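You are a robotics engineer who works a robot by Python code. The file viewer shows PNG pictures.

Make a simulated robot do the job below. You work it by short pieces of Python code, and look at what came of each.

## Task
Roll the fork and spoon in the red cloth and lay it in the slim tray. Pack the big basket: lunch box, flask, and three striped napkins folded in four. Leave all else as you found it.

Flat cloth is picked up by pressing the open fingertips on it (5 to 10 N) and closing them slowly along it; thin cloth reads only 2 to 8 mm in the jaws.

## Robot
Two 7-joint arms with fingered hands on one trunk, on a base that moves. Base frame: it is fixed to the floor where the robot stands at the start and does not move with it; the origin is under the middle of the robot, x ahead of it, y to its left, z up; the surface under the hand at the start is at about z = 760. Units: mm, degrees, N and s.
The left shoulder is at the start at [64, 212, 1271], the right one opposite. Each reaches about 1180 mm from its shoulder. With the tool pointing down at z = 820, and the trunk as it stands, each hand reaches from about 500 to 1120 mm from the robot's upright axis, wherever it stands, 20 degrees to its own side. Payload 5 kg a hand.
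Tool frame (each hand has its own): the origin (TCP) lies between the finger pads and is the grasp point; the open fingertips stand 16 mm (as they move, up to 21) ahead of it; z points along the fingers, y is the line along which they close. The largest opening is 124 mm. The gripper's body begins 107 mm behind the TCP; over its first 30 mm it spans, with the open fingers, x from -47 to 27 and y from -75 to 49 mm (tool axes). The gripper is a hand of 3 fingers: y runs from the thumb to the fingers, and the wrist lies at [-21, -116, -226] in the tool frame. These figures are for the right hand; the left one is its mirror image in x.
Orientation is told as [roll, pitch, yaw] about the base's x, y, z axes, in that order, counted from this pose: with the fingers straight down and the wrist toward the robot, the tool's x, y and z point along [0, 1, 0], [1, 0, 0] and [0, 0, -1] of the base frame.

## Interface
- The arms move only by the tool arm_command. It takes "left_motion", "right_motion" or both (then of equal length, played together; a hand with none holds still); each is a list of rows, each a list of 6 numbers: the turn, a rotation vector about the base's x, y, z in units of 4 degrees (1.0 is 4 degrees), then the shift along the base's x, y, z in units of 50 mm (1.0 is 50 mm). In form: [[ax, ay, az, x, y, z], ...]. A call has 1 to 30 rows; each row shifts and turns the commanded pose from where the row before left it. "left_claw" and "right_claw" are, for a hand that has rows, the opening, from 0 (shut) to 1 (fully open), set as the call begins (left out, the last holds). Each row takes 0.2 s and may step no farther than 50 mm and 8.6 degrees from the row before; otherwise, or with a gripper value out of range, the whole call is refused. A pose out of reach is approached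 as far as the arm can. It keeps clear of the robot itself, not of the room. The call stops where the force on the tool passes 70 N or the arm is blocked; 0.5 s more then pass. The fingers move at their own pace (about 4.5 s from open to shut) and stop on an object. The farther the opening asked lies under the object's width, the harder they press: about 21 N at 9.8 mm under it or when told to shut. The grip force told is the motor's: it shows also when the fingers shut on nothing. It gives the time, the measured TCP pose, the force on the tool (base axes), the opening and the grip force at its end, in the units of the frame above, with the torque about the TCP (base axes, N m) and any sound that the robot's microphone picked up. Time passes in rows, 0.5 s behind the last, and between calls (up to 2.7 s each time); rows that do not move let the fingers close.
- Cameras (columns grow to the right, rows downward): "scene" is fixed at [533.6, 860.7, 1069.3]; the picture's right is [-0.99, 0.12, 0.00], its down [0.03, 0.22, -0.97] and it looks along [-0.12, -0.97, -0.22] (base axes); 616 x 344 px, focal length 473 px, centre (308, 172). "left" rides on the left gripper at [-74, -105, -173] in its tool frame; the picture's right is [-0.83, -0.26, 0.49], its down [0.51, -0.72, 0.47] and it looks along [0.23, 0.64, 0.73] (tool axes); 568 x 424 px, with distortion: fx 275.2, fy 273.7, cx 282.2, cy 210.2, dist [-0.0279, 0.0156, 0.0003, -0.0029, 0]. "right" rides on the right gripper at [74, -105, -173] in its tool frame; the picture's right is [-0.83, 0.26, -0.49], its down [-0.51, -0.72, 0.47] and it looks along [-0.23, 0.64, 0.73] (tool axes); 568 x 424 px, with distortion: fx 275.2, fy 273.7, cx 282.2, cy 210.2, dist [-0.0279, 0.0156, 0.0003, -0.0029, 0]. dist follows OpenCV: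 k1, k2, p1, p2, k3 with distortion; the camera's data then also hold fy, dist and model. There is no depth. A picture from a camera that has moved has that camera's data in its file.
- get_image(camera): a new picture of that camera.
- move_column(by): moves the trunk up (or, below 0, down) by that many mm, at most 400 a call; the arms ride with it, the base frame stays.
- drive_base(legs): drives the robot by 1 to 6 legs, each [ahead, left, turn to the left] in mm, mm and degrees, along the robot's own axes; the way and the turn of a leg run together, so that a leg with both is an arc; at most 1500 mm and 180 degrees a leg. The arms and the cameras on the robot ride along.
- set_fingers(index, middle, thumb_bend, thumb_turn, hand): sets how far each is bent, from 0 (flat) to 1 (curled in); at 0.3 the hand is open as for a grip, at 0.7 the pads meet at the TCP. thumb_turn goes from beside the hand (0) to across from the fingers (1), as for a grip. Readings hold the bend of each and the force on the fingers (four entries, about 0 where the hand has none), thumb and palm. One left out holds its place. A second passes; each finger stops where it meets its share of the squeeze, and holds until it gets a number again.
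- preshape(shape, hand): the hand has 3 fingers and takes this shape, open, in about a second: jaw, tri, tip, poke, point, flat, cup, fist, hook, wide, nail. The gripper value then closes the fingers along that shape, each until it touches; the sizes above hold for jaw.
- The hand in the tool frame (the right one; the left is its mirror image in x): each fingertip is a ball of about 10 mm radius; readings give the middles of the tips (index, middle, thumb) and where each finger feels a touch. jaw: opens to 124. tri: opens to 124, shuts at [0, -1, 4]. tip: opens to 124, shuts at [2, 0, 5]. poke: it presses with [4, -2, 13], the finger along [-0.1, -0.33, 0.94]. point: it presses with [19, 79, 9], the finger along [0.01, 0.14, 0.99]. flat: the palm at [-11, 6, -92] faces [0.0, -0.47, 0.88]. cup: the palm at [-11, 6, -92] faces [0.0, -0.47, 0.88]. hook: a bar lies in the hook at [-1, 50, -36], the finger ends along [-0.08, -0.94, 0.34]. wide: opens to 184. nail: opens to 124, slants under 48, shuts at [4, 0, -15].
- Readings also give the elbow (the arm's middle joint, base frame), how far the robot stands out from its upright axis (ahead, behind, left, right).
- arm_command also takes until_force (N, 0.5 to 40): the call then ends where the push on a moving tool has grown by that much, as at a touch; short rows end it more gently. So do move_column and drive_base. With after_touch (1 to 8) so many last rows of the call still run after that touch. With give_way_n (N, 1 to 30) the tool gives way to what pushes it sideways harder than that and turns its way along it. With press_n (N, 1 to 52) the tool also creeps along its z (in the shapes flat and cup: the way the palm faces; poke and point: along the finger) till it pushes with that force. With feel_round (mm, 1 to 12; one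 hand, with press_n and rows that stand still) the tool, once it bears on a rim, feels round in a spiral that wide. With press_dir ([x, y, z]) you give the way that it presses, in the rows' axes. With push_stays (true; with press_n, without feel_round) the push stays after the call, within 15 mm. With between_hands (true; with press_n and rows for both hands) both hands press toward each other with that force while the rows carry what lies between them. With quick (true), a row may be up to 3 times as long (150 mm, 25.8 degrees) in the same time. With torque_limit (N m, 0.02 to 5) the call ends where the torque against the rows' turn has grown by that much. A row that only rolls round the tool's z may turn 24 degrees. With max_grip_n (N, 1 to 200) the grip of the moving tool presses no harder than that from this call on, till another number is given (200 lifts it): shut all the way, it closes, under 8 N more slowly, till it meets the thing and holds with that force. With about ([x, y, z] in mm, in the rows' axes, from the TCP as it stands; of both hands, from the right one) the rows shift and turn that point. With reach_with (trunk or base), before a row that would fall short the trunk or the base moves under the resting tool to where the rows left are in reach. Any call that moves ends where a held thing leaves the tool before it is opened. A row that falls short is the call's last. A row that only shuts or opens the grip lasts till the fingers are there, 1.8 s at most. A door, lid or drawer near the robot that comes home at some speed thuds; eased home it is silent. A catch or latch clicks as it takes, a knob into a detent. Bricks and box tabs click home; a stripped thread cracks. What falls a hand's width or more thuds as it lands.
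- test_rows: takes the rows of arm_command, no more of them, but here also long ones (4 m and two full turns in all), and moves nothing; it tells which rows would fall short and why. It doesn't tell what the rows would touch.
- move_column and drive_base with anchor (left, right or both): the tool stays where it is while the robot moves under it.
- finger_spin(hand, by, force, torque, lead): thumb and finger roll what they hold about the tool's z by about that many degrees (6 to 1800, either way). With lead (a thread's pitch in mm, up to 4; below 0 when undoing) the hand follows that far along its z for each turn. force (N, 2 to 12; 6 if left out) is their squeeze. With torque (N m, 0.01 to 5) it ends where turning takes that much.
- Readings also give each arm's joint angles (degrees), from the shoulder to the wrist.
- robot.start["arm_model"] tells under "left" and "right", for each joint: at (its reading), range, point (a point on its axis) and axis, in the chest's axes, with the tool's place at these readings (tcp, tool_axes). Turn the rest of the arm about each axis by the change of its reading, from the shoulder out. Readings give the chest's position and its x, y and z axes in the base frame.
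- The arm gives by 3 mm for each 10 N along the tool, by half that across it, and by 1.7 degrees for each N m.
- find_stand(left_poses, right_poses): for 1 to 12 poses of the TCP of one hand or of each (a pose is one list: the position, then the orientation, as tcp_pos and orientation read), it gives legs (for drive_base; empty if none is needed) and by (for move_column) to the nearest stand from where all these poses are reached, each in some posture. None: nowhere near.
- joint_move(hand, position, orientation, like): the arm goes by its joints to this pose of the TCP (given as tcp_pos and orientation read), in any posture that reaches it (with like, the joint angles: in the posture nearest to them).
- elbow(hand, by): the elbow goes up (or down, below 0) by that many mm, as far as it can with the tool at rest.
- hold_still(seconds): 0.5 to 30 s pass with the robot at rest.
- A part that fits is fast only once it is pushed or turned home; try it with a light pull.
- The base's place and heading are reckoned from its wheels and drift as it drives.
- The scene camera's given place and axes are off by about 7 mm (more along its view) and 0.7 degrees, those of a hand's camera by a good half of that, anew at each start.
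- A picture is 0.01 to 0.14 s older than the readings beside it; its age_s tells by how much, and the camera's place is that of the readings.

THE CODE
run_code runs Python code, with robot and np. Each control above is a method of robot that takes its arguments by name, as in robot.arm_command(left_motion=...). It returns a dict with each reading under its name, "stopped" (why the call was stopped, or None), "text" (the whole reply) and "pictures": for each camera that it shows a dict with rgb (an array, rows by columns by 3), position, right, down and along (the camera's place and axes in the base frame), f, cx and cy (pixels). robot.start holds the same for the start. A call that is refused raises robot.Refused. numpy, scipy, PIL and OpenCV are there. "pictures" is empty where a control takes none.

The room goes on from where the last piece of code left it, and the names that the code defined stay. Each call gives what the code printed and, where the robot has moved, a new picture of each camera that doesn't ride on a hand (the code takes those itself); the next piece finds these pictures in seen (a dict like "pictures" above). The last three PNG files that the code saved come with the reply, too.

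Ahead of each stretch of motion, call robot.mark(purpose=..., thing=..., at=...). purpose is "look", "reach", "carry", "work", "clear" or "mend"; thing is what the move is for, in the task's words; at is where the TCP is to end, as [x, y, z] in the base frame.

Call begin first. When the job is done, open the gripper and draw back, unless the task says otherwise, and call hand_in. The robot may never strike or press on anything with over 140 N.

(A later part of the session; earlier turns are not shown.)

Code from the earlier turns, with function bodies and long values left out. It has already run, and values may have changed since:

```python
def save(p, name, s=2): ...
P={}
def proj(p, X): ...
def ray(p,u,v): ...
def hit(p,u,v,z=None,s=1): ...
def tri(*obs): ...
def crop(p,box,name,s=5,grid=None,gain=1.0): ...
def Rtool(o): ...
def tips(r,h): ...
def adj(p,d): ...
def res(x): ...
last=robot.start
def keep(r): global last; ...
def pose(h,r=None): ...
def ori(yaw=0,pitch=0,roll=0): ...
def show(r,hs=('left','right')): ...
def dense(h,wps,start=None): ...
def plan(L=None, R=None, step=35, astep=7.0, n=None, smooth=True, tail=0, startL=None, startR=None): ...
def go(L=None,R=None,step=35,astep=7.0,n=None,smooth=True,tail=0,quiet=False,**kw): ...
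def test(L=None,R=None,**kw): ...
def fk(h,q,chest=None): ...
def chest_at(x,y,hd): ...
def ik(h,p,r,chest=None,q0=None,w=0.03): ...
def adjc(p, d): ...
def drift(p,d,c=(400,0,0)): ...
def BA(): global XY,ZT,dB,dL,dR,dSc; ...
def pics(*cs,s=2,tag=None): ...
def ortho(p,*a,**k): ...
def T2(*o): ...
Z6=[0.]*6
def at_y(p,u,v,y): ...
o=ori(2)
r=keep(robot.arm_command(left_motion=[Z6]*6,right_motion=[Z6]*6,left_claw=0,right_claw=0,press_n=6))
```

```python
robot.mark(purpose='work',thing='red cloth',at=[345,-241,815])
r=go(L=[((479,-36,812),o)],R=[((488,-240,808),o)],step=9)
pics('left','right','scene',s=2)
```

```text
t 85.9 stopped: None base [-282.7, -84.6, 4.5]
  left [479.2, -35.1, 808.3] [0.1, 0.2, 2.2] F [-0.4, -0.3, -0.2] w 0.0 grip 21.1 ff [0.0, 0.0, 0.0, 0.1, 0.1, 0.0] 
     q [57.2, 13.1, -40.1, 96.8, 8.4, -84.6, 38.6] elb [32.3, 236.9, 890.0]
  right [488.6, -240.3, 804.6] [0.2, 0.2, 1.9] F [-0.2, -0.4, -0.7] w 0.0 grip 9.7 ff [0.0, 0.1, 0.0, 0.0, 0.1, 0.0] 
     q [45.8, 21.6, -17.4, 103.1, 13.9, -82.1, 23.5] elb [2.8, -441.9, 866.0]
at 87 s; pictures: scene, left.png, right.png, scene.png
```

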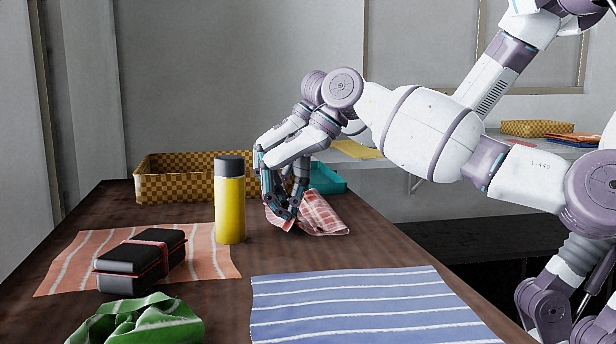

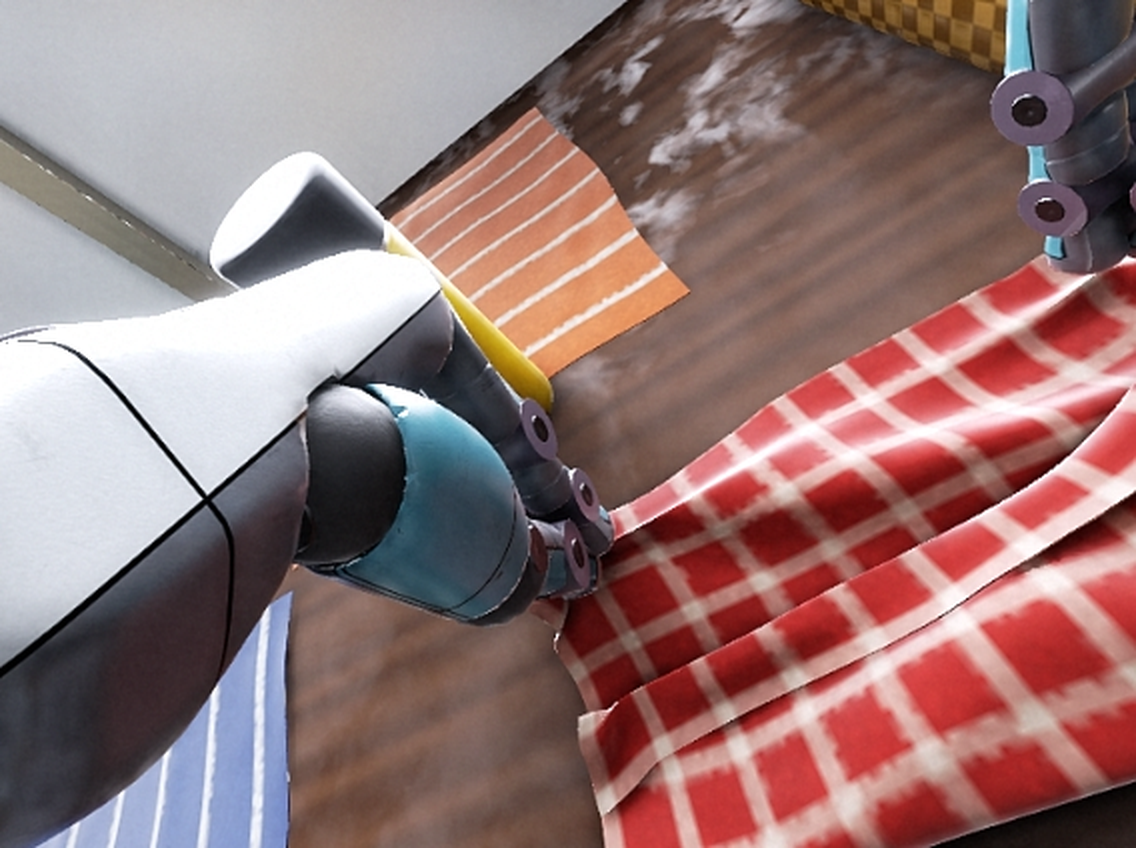

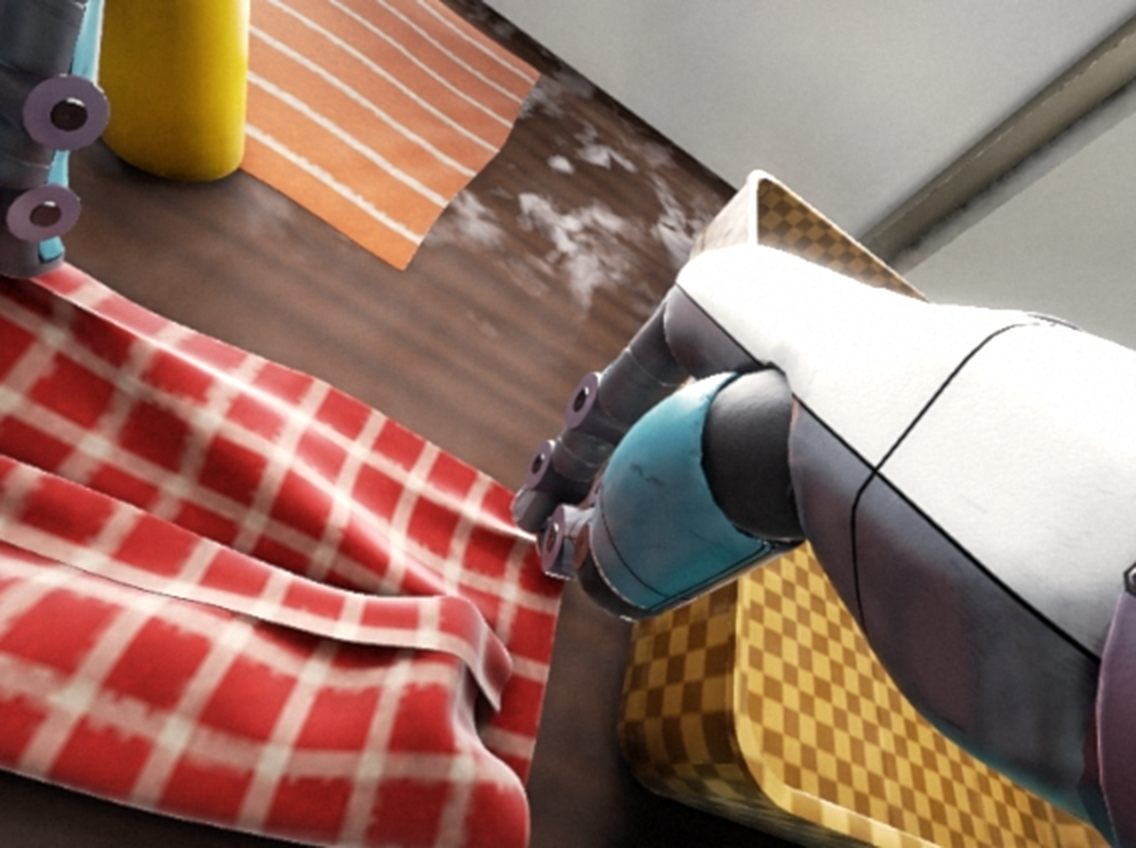

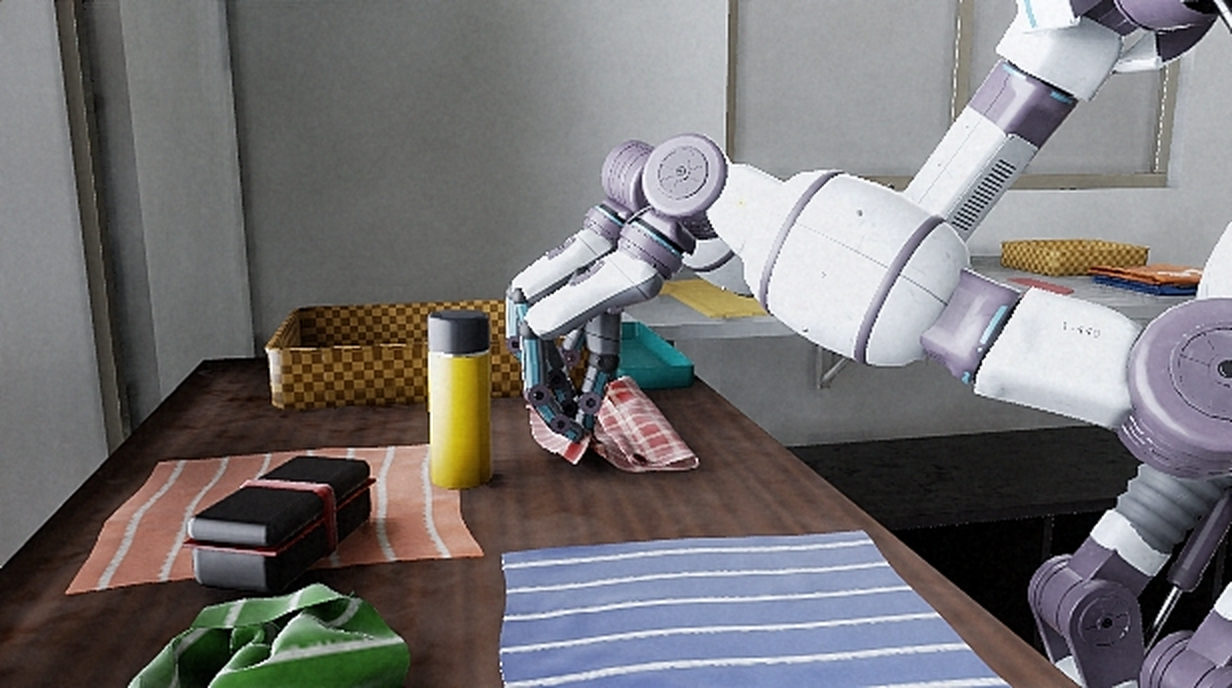

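```python
ortho(P['right'],xr=(330,620),yr=(-300,50),z=763,sc=2.5,grid=20,name='b.png')
ortho(P['left'],xr=(330,620),yr=(-300,50),z=763,sc=2.5,grid=20,name='a.png')
print(last['right_fingertips'],last['left_fingertips'])
```

```text
[[11.4, 4.5, 4.6], [-15.6, 4.4, 4.8], [-1.7, -0.7, 1.8]] [[-9.6, 0.4, 4.0], [16.3, 1.4, 4.8], [0.7, -8.9, 4.8]]
at 87 s; pictures: b.png, a.png
```

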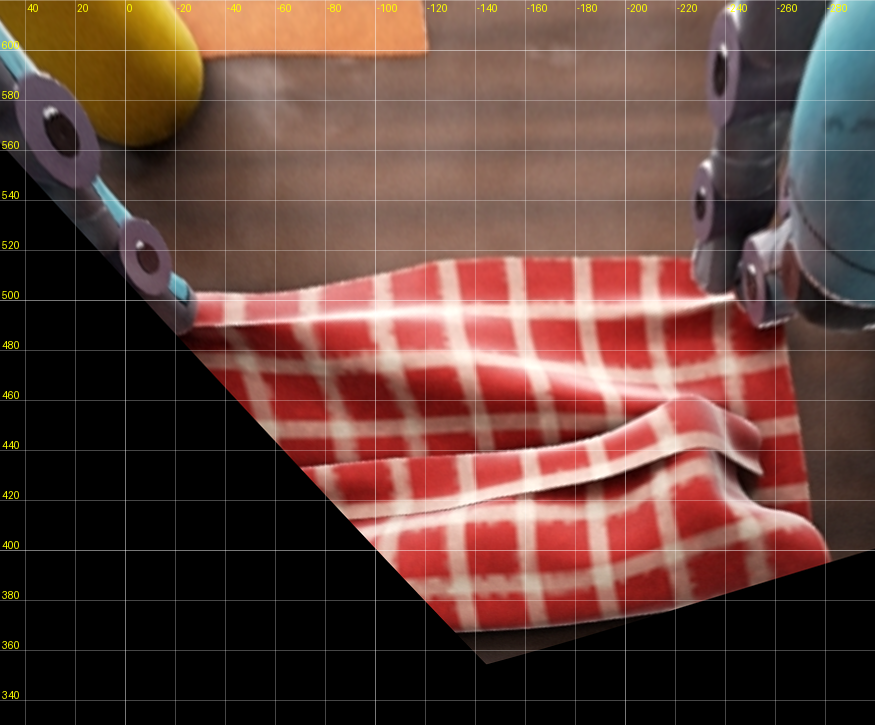

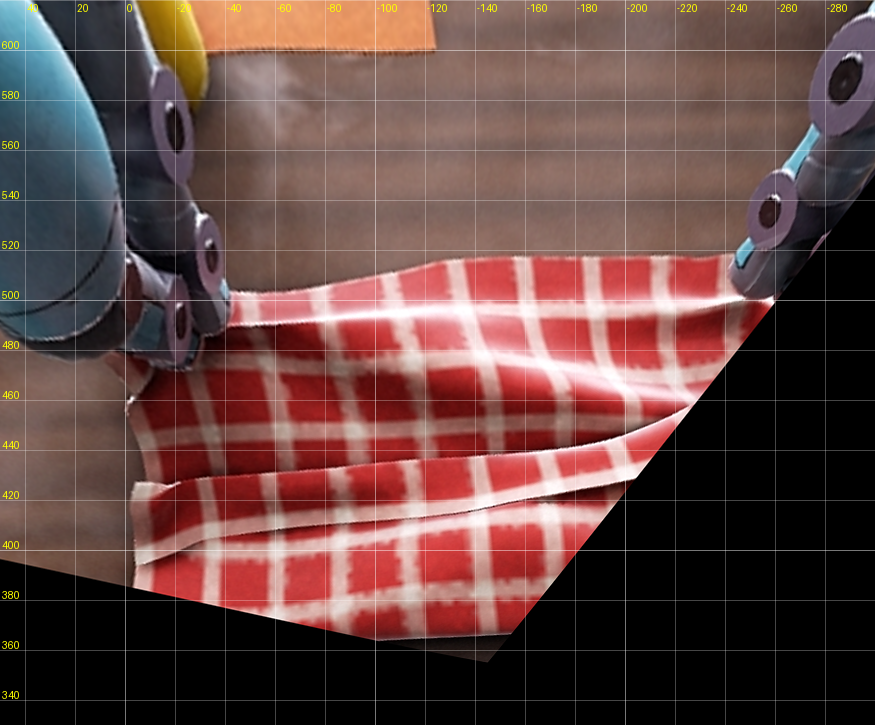

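```python
robot.mark(purpose='mend',thing='red cloth',at=[485,-238,777])
r=go(R=[((487,-238,800),ori(2,1)),((485,-238,778.5),ori(2,1))],step=[1.5,8],right_claw=0.3,quiet=True)
r=keep(robot.arm_command(right_motion=[Z6]*2,press_n=8)); show(r,['right'])
r=keep(robot.arm_command(right_motion=[Z6]*8,right_claw=0,press_n=8)); show(r,['right'])
print(r['right_fingertips'])
robot.mark(purpose='work',thing='red cloth',at=[345,-241,815])
r=go(R=[((481,-238,812),o)],step=9)
pics('left','right','scene',s=2)
```

```text
t 89.8 stopped: None base [-282.6, -84.6, 4.5]
  right [485.4, -237.8, 776.7] [-0.2, 0.5, 1.9] F [-0.5, -0.5, 7.9] w 39.3 grip 0.0 ff [0.7, 0.0, 0.0, 0.0, 0.0, 0.0] 
     q [44.3, 21.2, -18.1, 101.4, 12.6, -79.6, 23.6] elb [-8.0, -439.0, 859.7]
t 92.1 stopped: None base [-282.6, -84.6, 4.5]
  right [485.8, -238.3, 776.0] [-0.1, 0.5, 1.8] F [1.0, -2.2, 7.8] w 6.8 grip 21.4 ff [3.4, 0.0, 0.0, 0.1, 0.0, 0.0] 
     q [44.3, 21.2, -18.0, 101.4, 12.7, -79.4, 23.6] elb [-8.0, -440.1, 859.9]
[[8.6, 10.3, 3.9], [-14.5, 7.4, 2.3], [-0.7, -4.5, 0.4]]
t 93.6 stopped: None base [-282.7, -84.6, 4.5]
  right [479.6, -238.1, 807.7] [0.0, 0.7, 2.3] F [-0.7, -0.6, -0.2] w 1.0 grip 21.2 ff [0.0, 0.0, 0.0, 0.0, 0.0, 0.0] 
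     q [45.3, 21.7, -17.4, 104.4, 14.0, -83.4, 23.4] elb [-0.9, -443.0, 865.1]
at 95 s; pictures: scene, left.png, right.png, scene.png
```

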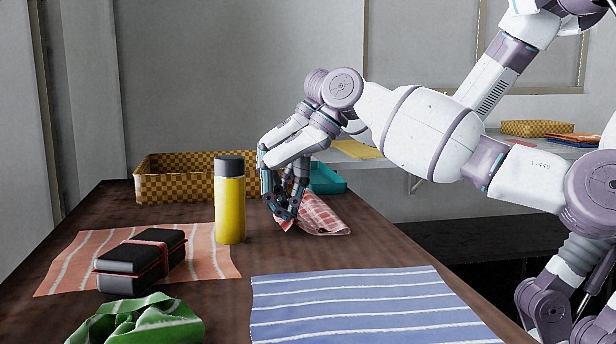

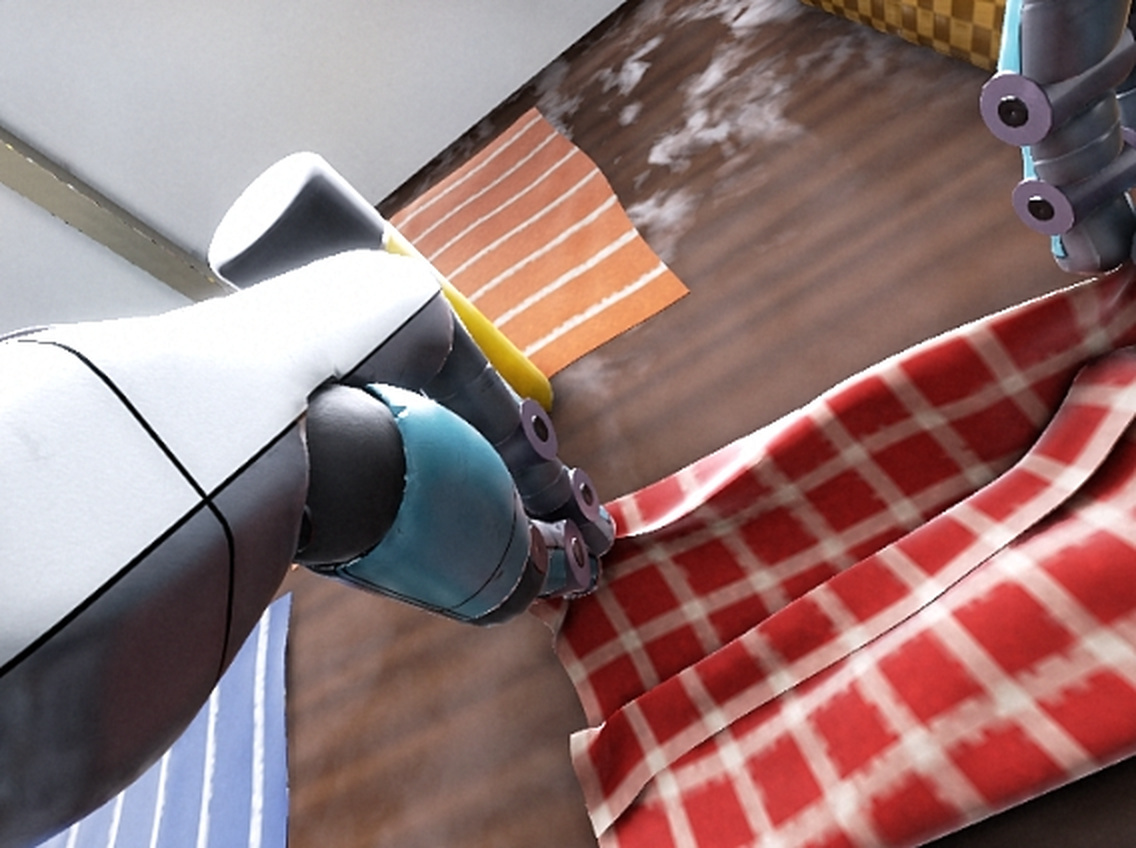

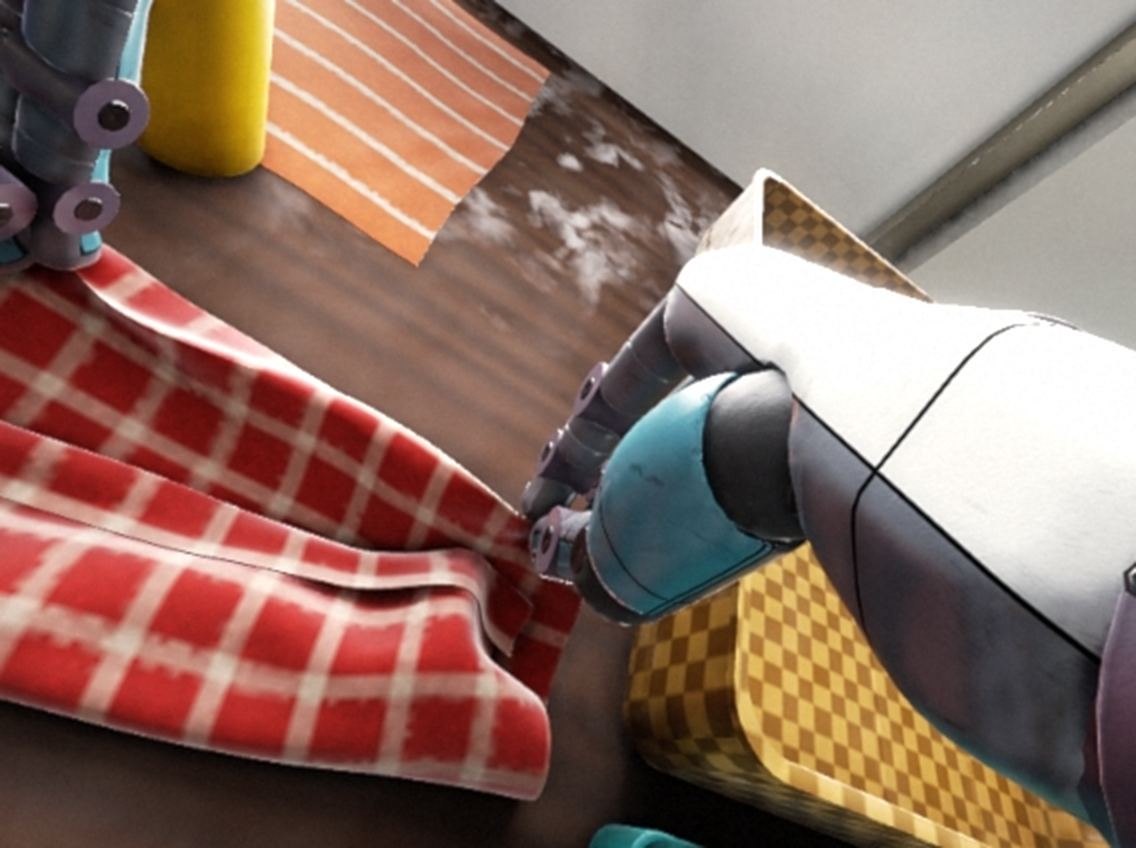

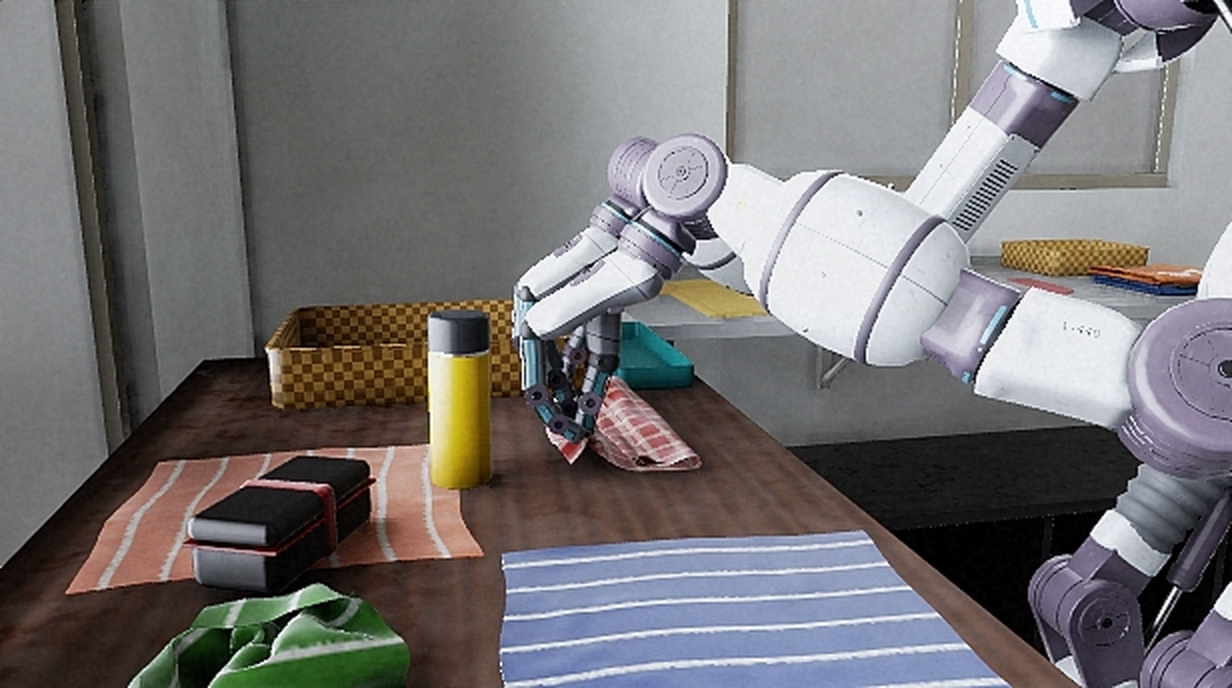

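```python
ortho(P['right'],xr=(300,560),yr=(-300,50),z=770,sc=2.5,grid=20,name='b.png')
ortho(P['left'],xr=(300,560),yr=(-300,50),z=770,sc=2.5,grid=20,name='a.png')
crop(P['scene'],(250,170,370,250),'c.png',10,10,1.3)
```

```text
at 95 s; pictures: b.png, a.png, c.png
```

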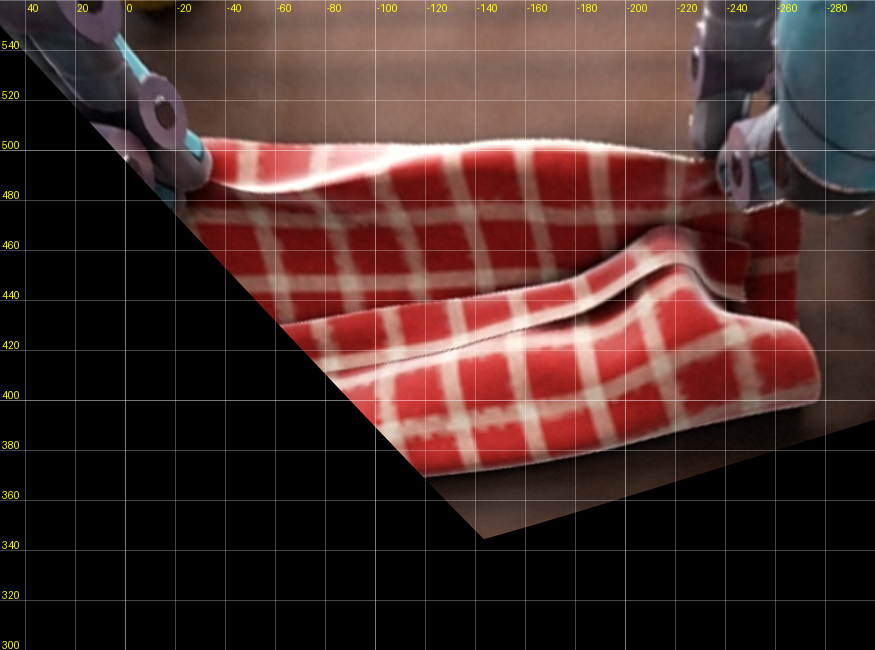

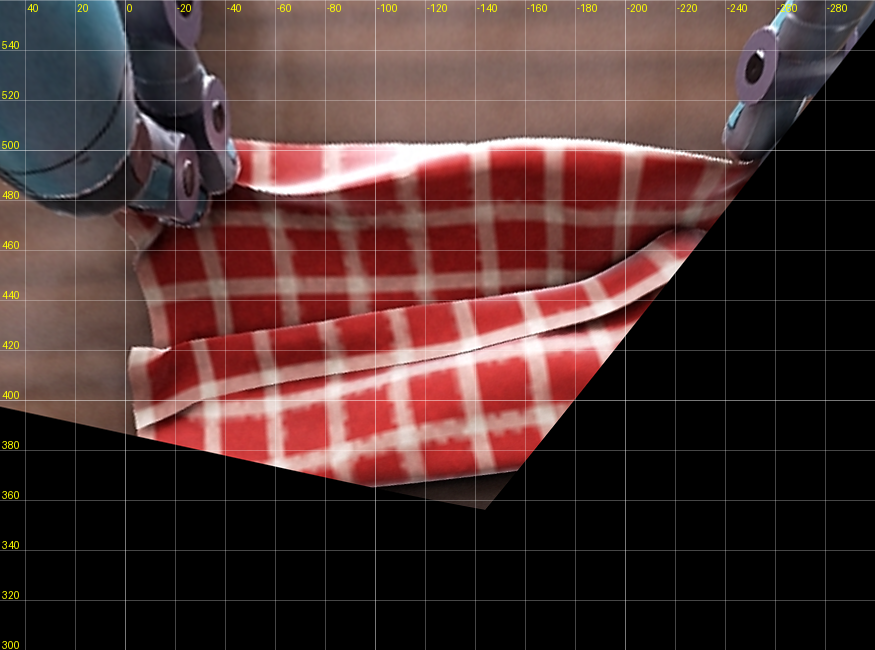

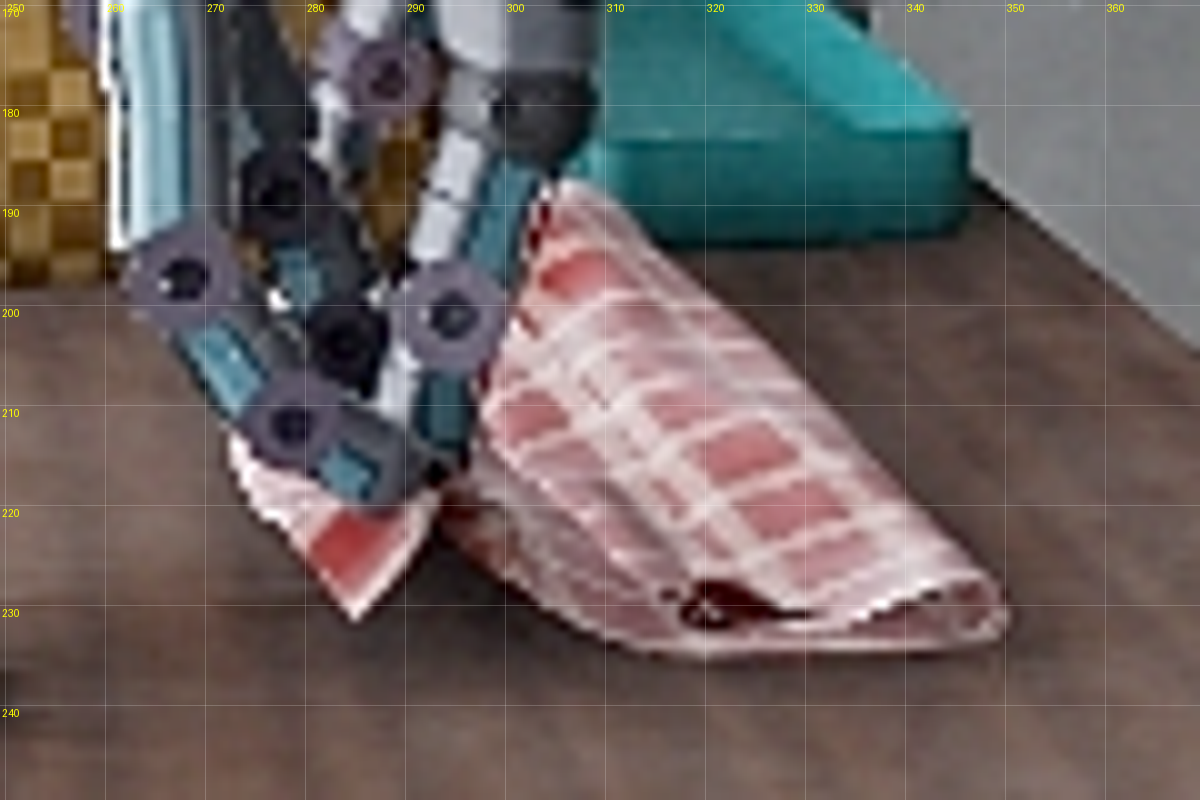

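```python
robot.mark(purpose='work',thing='red cloth',at=[372,-232,803])
r=go(L=[((448,-36,836),ori(4,-5)),((400,-36,846),ori(7,-12)),((355,-37,825),ori(9,-19)),((322,-38,792),ori(10,-24))],
     R=[((460,-237,828),ori(4,-5)),((430,-236,838),ori(7,-12)),((398,-234,828),ori(9,-19)),((372,-232,805),ori(10,-24))],step=15)
pics('left','right','scene',s=2)
```

```text
t 98.0 stopped: None base [-282.6, -84.6, 4.5]
  left [322.0, -38.2, 791.8] [0.0, -24.0, 9.5] F [0.1, -0.1, -0.2] w 0.0 grip 20.5 ff [0.0, 0.0, 0.0, 0.0, 0.0, 0.0] 
     q [35.9, 21.3, -50.3, 121.0, -29.1, -78.7, 59.1] elb [-138.1, 286.0, 828.9]
  right [372.1, -231.5, 804.4] [0.1, -24.1, 9.8] F [-0.3, 0.0, -0.1] w 0.5 grip 20.7 ff [0.1, 0.0, 0.0, 0.1, 0.0, 0.0] 
     q [19.7, 25.9, -13.4, 124.3, 2.6, -53.8, 24.9] elb [-190.2, -493.0, 836.3]
at 99 s; pictures: scene, left.png, right.png, scene.png
```

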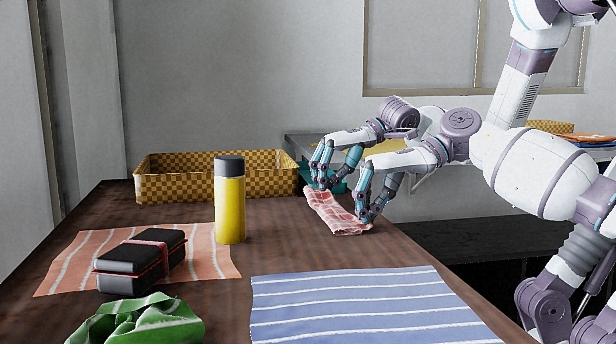

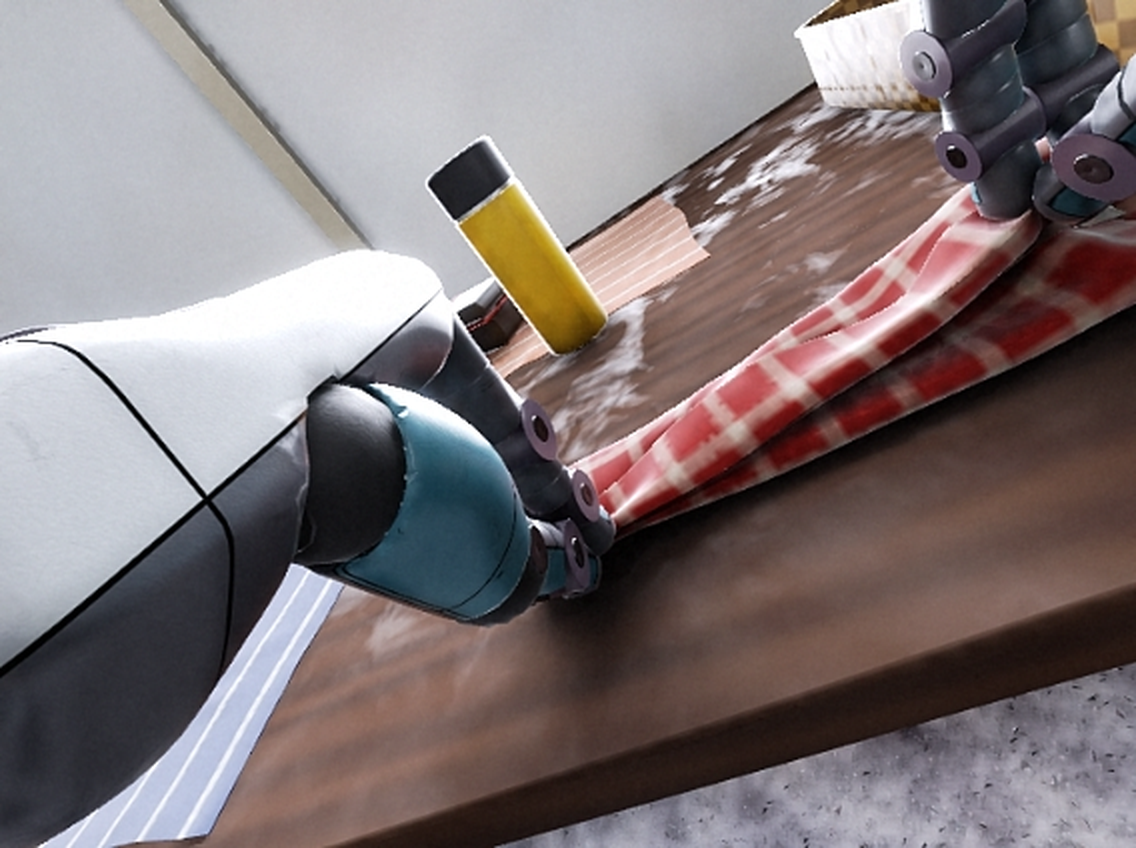

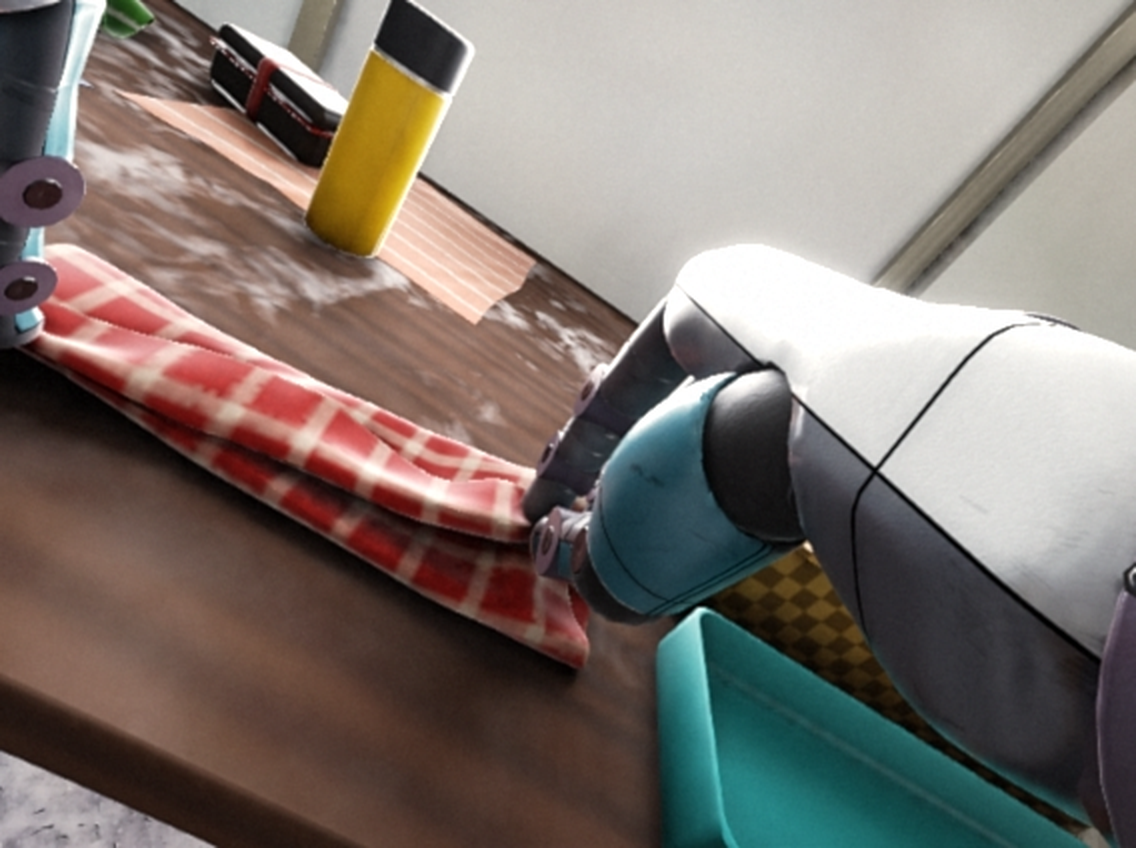

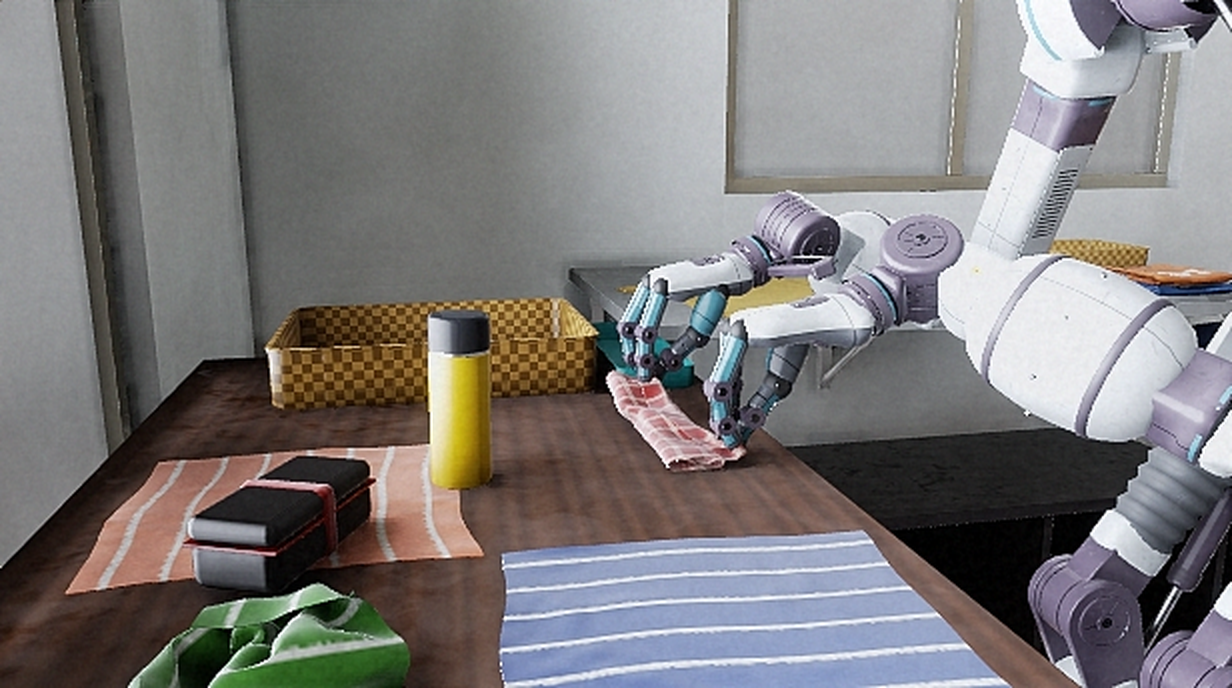

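```python
crop(P['scene'],(290,170,390,245),'c.png',12,10,1.3)
crop(P['left'],(270,60,568,300),'a.png',4,20,1.3)
crop(P['right'],(0,110,320,350),'b.png',4,20,1.3)
r2=P['right']; l=P['left']; s=P['scene']
for uv in [(582,667),(400,580),(250,490),(100,392)]: print('near',hit(r2,*uv,z=767,s=2).round())
print('far left',hit(s,668,468,z=766,s=2).round(),hit(s,720,467,z=766,s=2).round())
```

```text
near [ 356. -268.  767.]
near [ 342. -191.  767.]
near [ 338. -131.  767.]
near [337. -72. 767.]
far left [393.   3. 766.] [342.   6. 766.]
at 99 s; pictures: c.png, a.png, b.png
```

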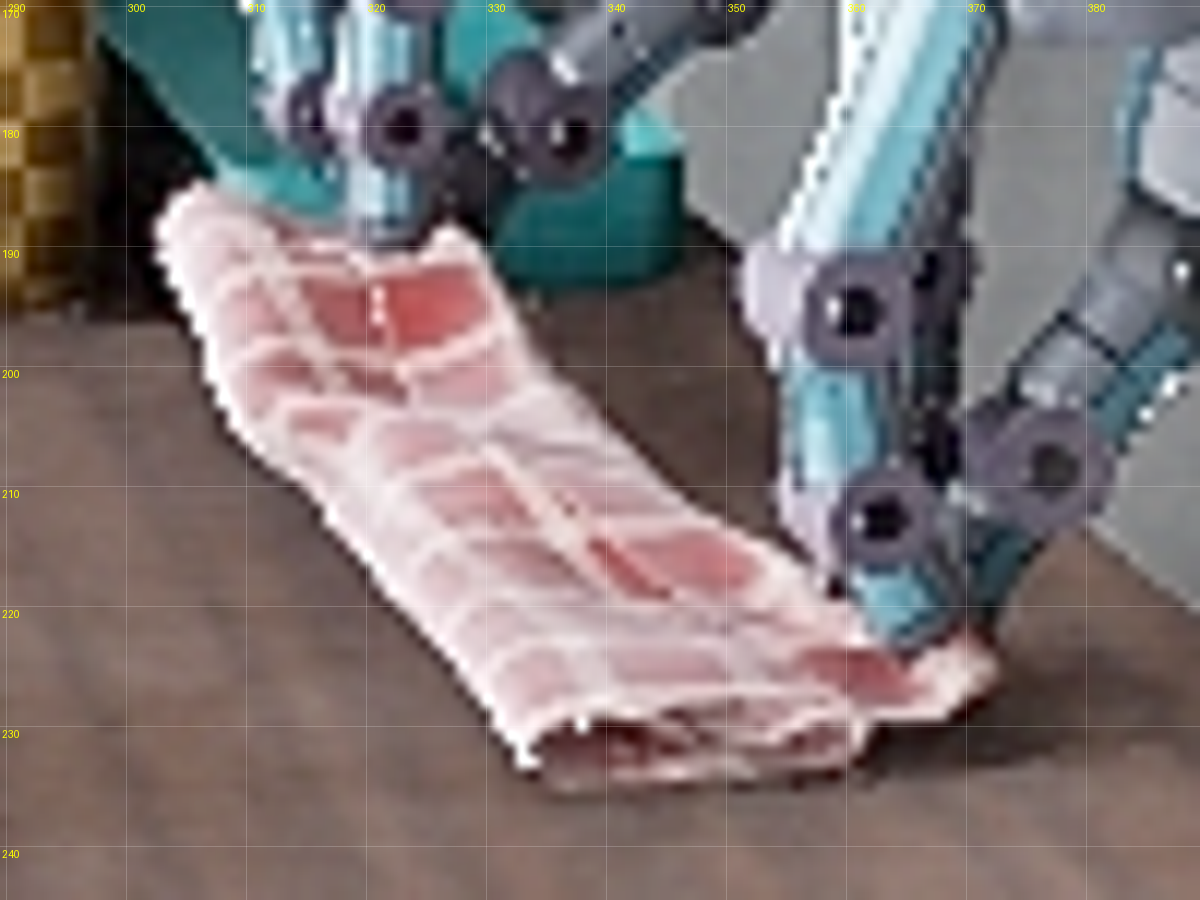

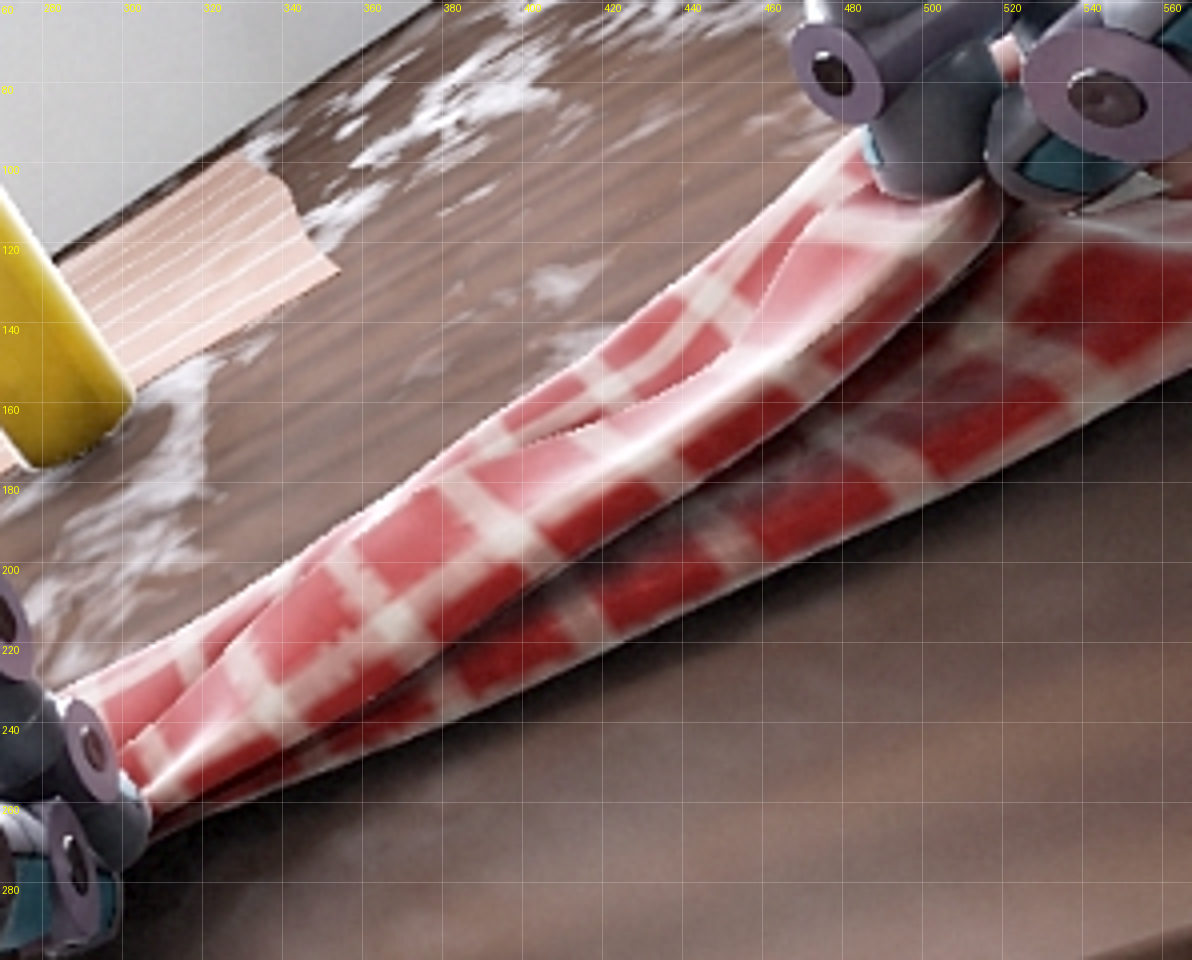

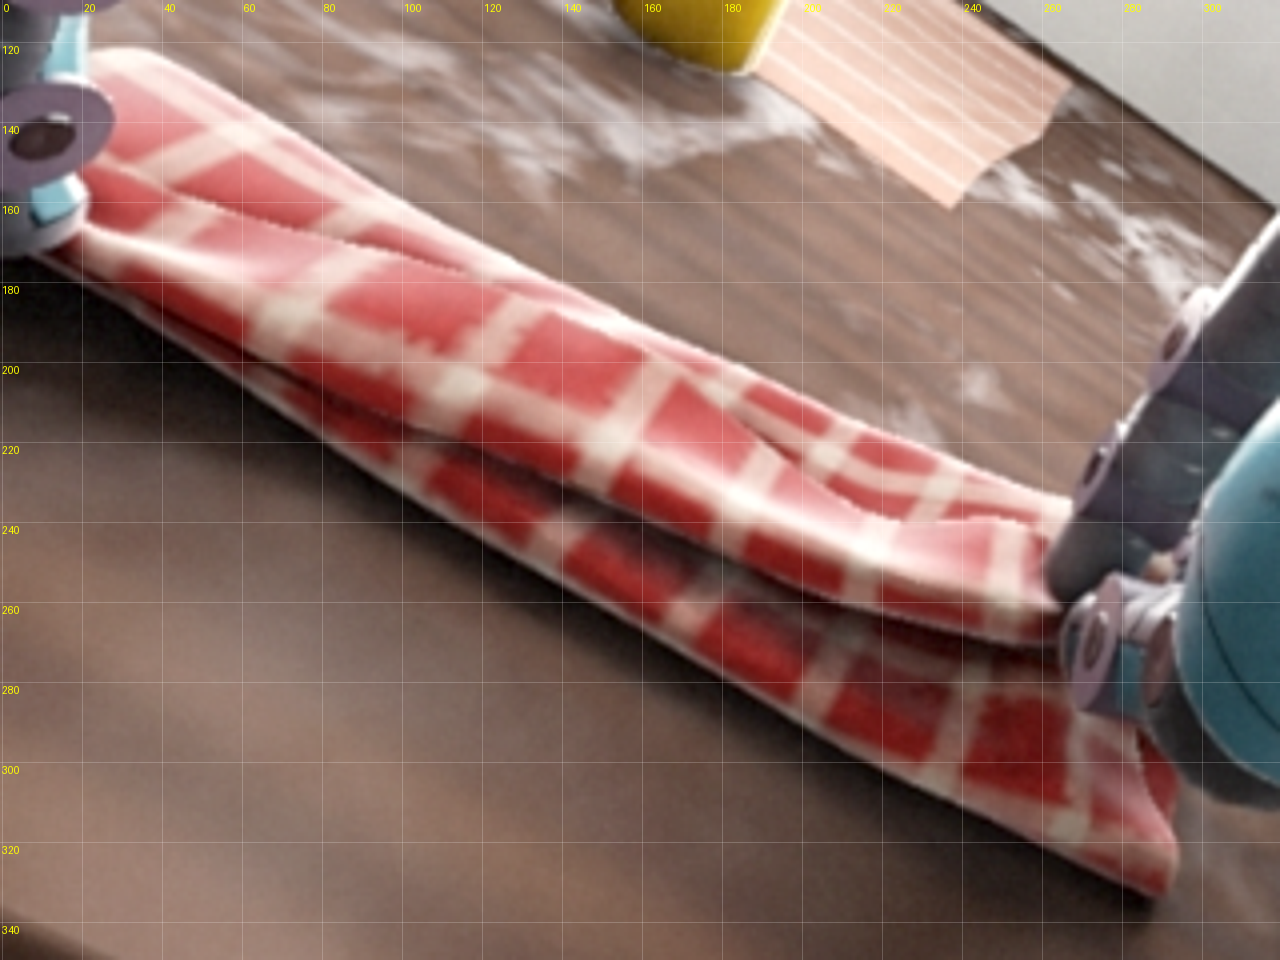

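```python
robot.mark(purpose='work',thing='red cloth',at=[315,-236,782])
r=go(L=[((328,-38,785),ori(8,-10)),((300,-40,781.5),ori(8,-2)),((275,-42,783),ori(8,0))],
     R=[((374,-232,797),ori(8,-20)),((345,-235,786),ori(8,-10)),((312,-238,781),ori(8,0))],step=[1.6,9,9],left_claw=0.2,right_claw=0.2)
pics('left','right','scene',s=2)
crop(P['scene'],(290,170,410,245),'c.png',10,10,1.3)
```

```text
t 102.0 stopped: None base [-282.7, -84.6, 4.5]
  left [275.3, -41.4, 783.1] [0.4, 0.1, 8.2] F [-0.4, 0.2, -0.2] w 22.4 grip 0.0 ff [0.1, 0.0, 0.1, 0.0, 0.0, 0.1] 
     q [38.9, 18.3, -44.5, 122.7, -5.1, -96.2, 49.6] elb [-109.1, 266.9, 831.0]
  right [312.1, -238.2, 781.5] [-0.1, -0.3, 8.1] F [-0.4, -0.4, -0.7] w 24.7 grip 0.1 ff [0.1, 0.0, 0.0, 0.0, 0.1, 0.1] 
     q [25.5, 27.3, -15.5, 125.8, 13.5, -82.1, 24.5] elb [-146.2, -499.1, 841.9]
at 102 s; pictures: scene, right.png, scene.png, c.png
```

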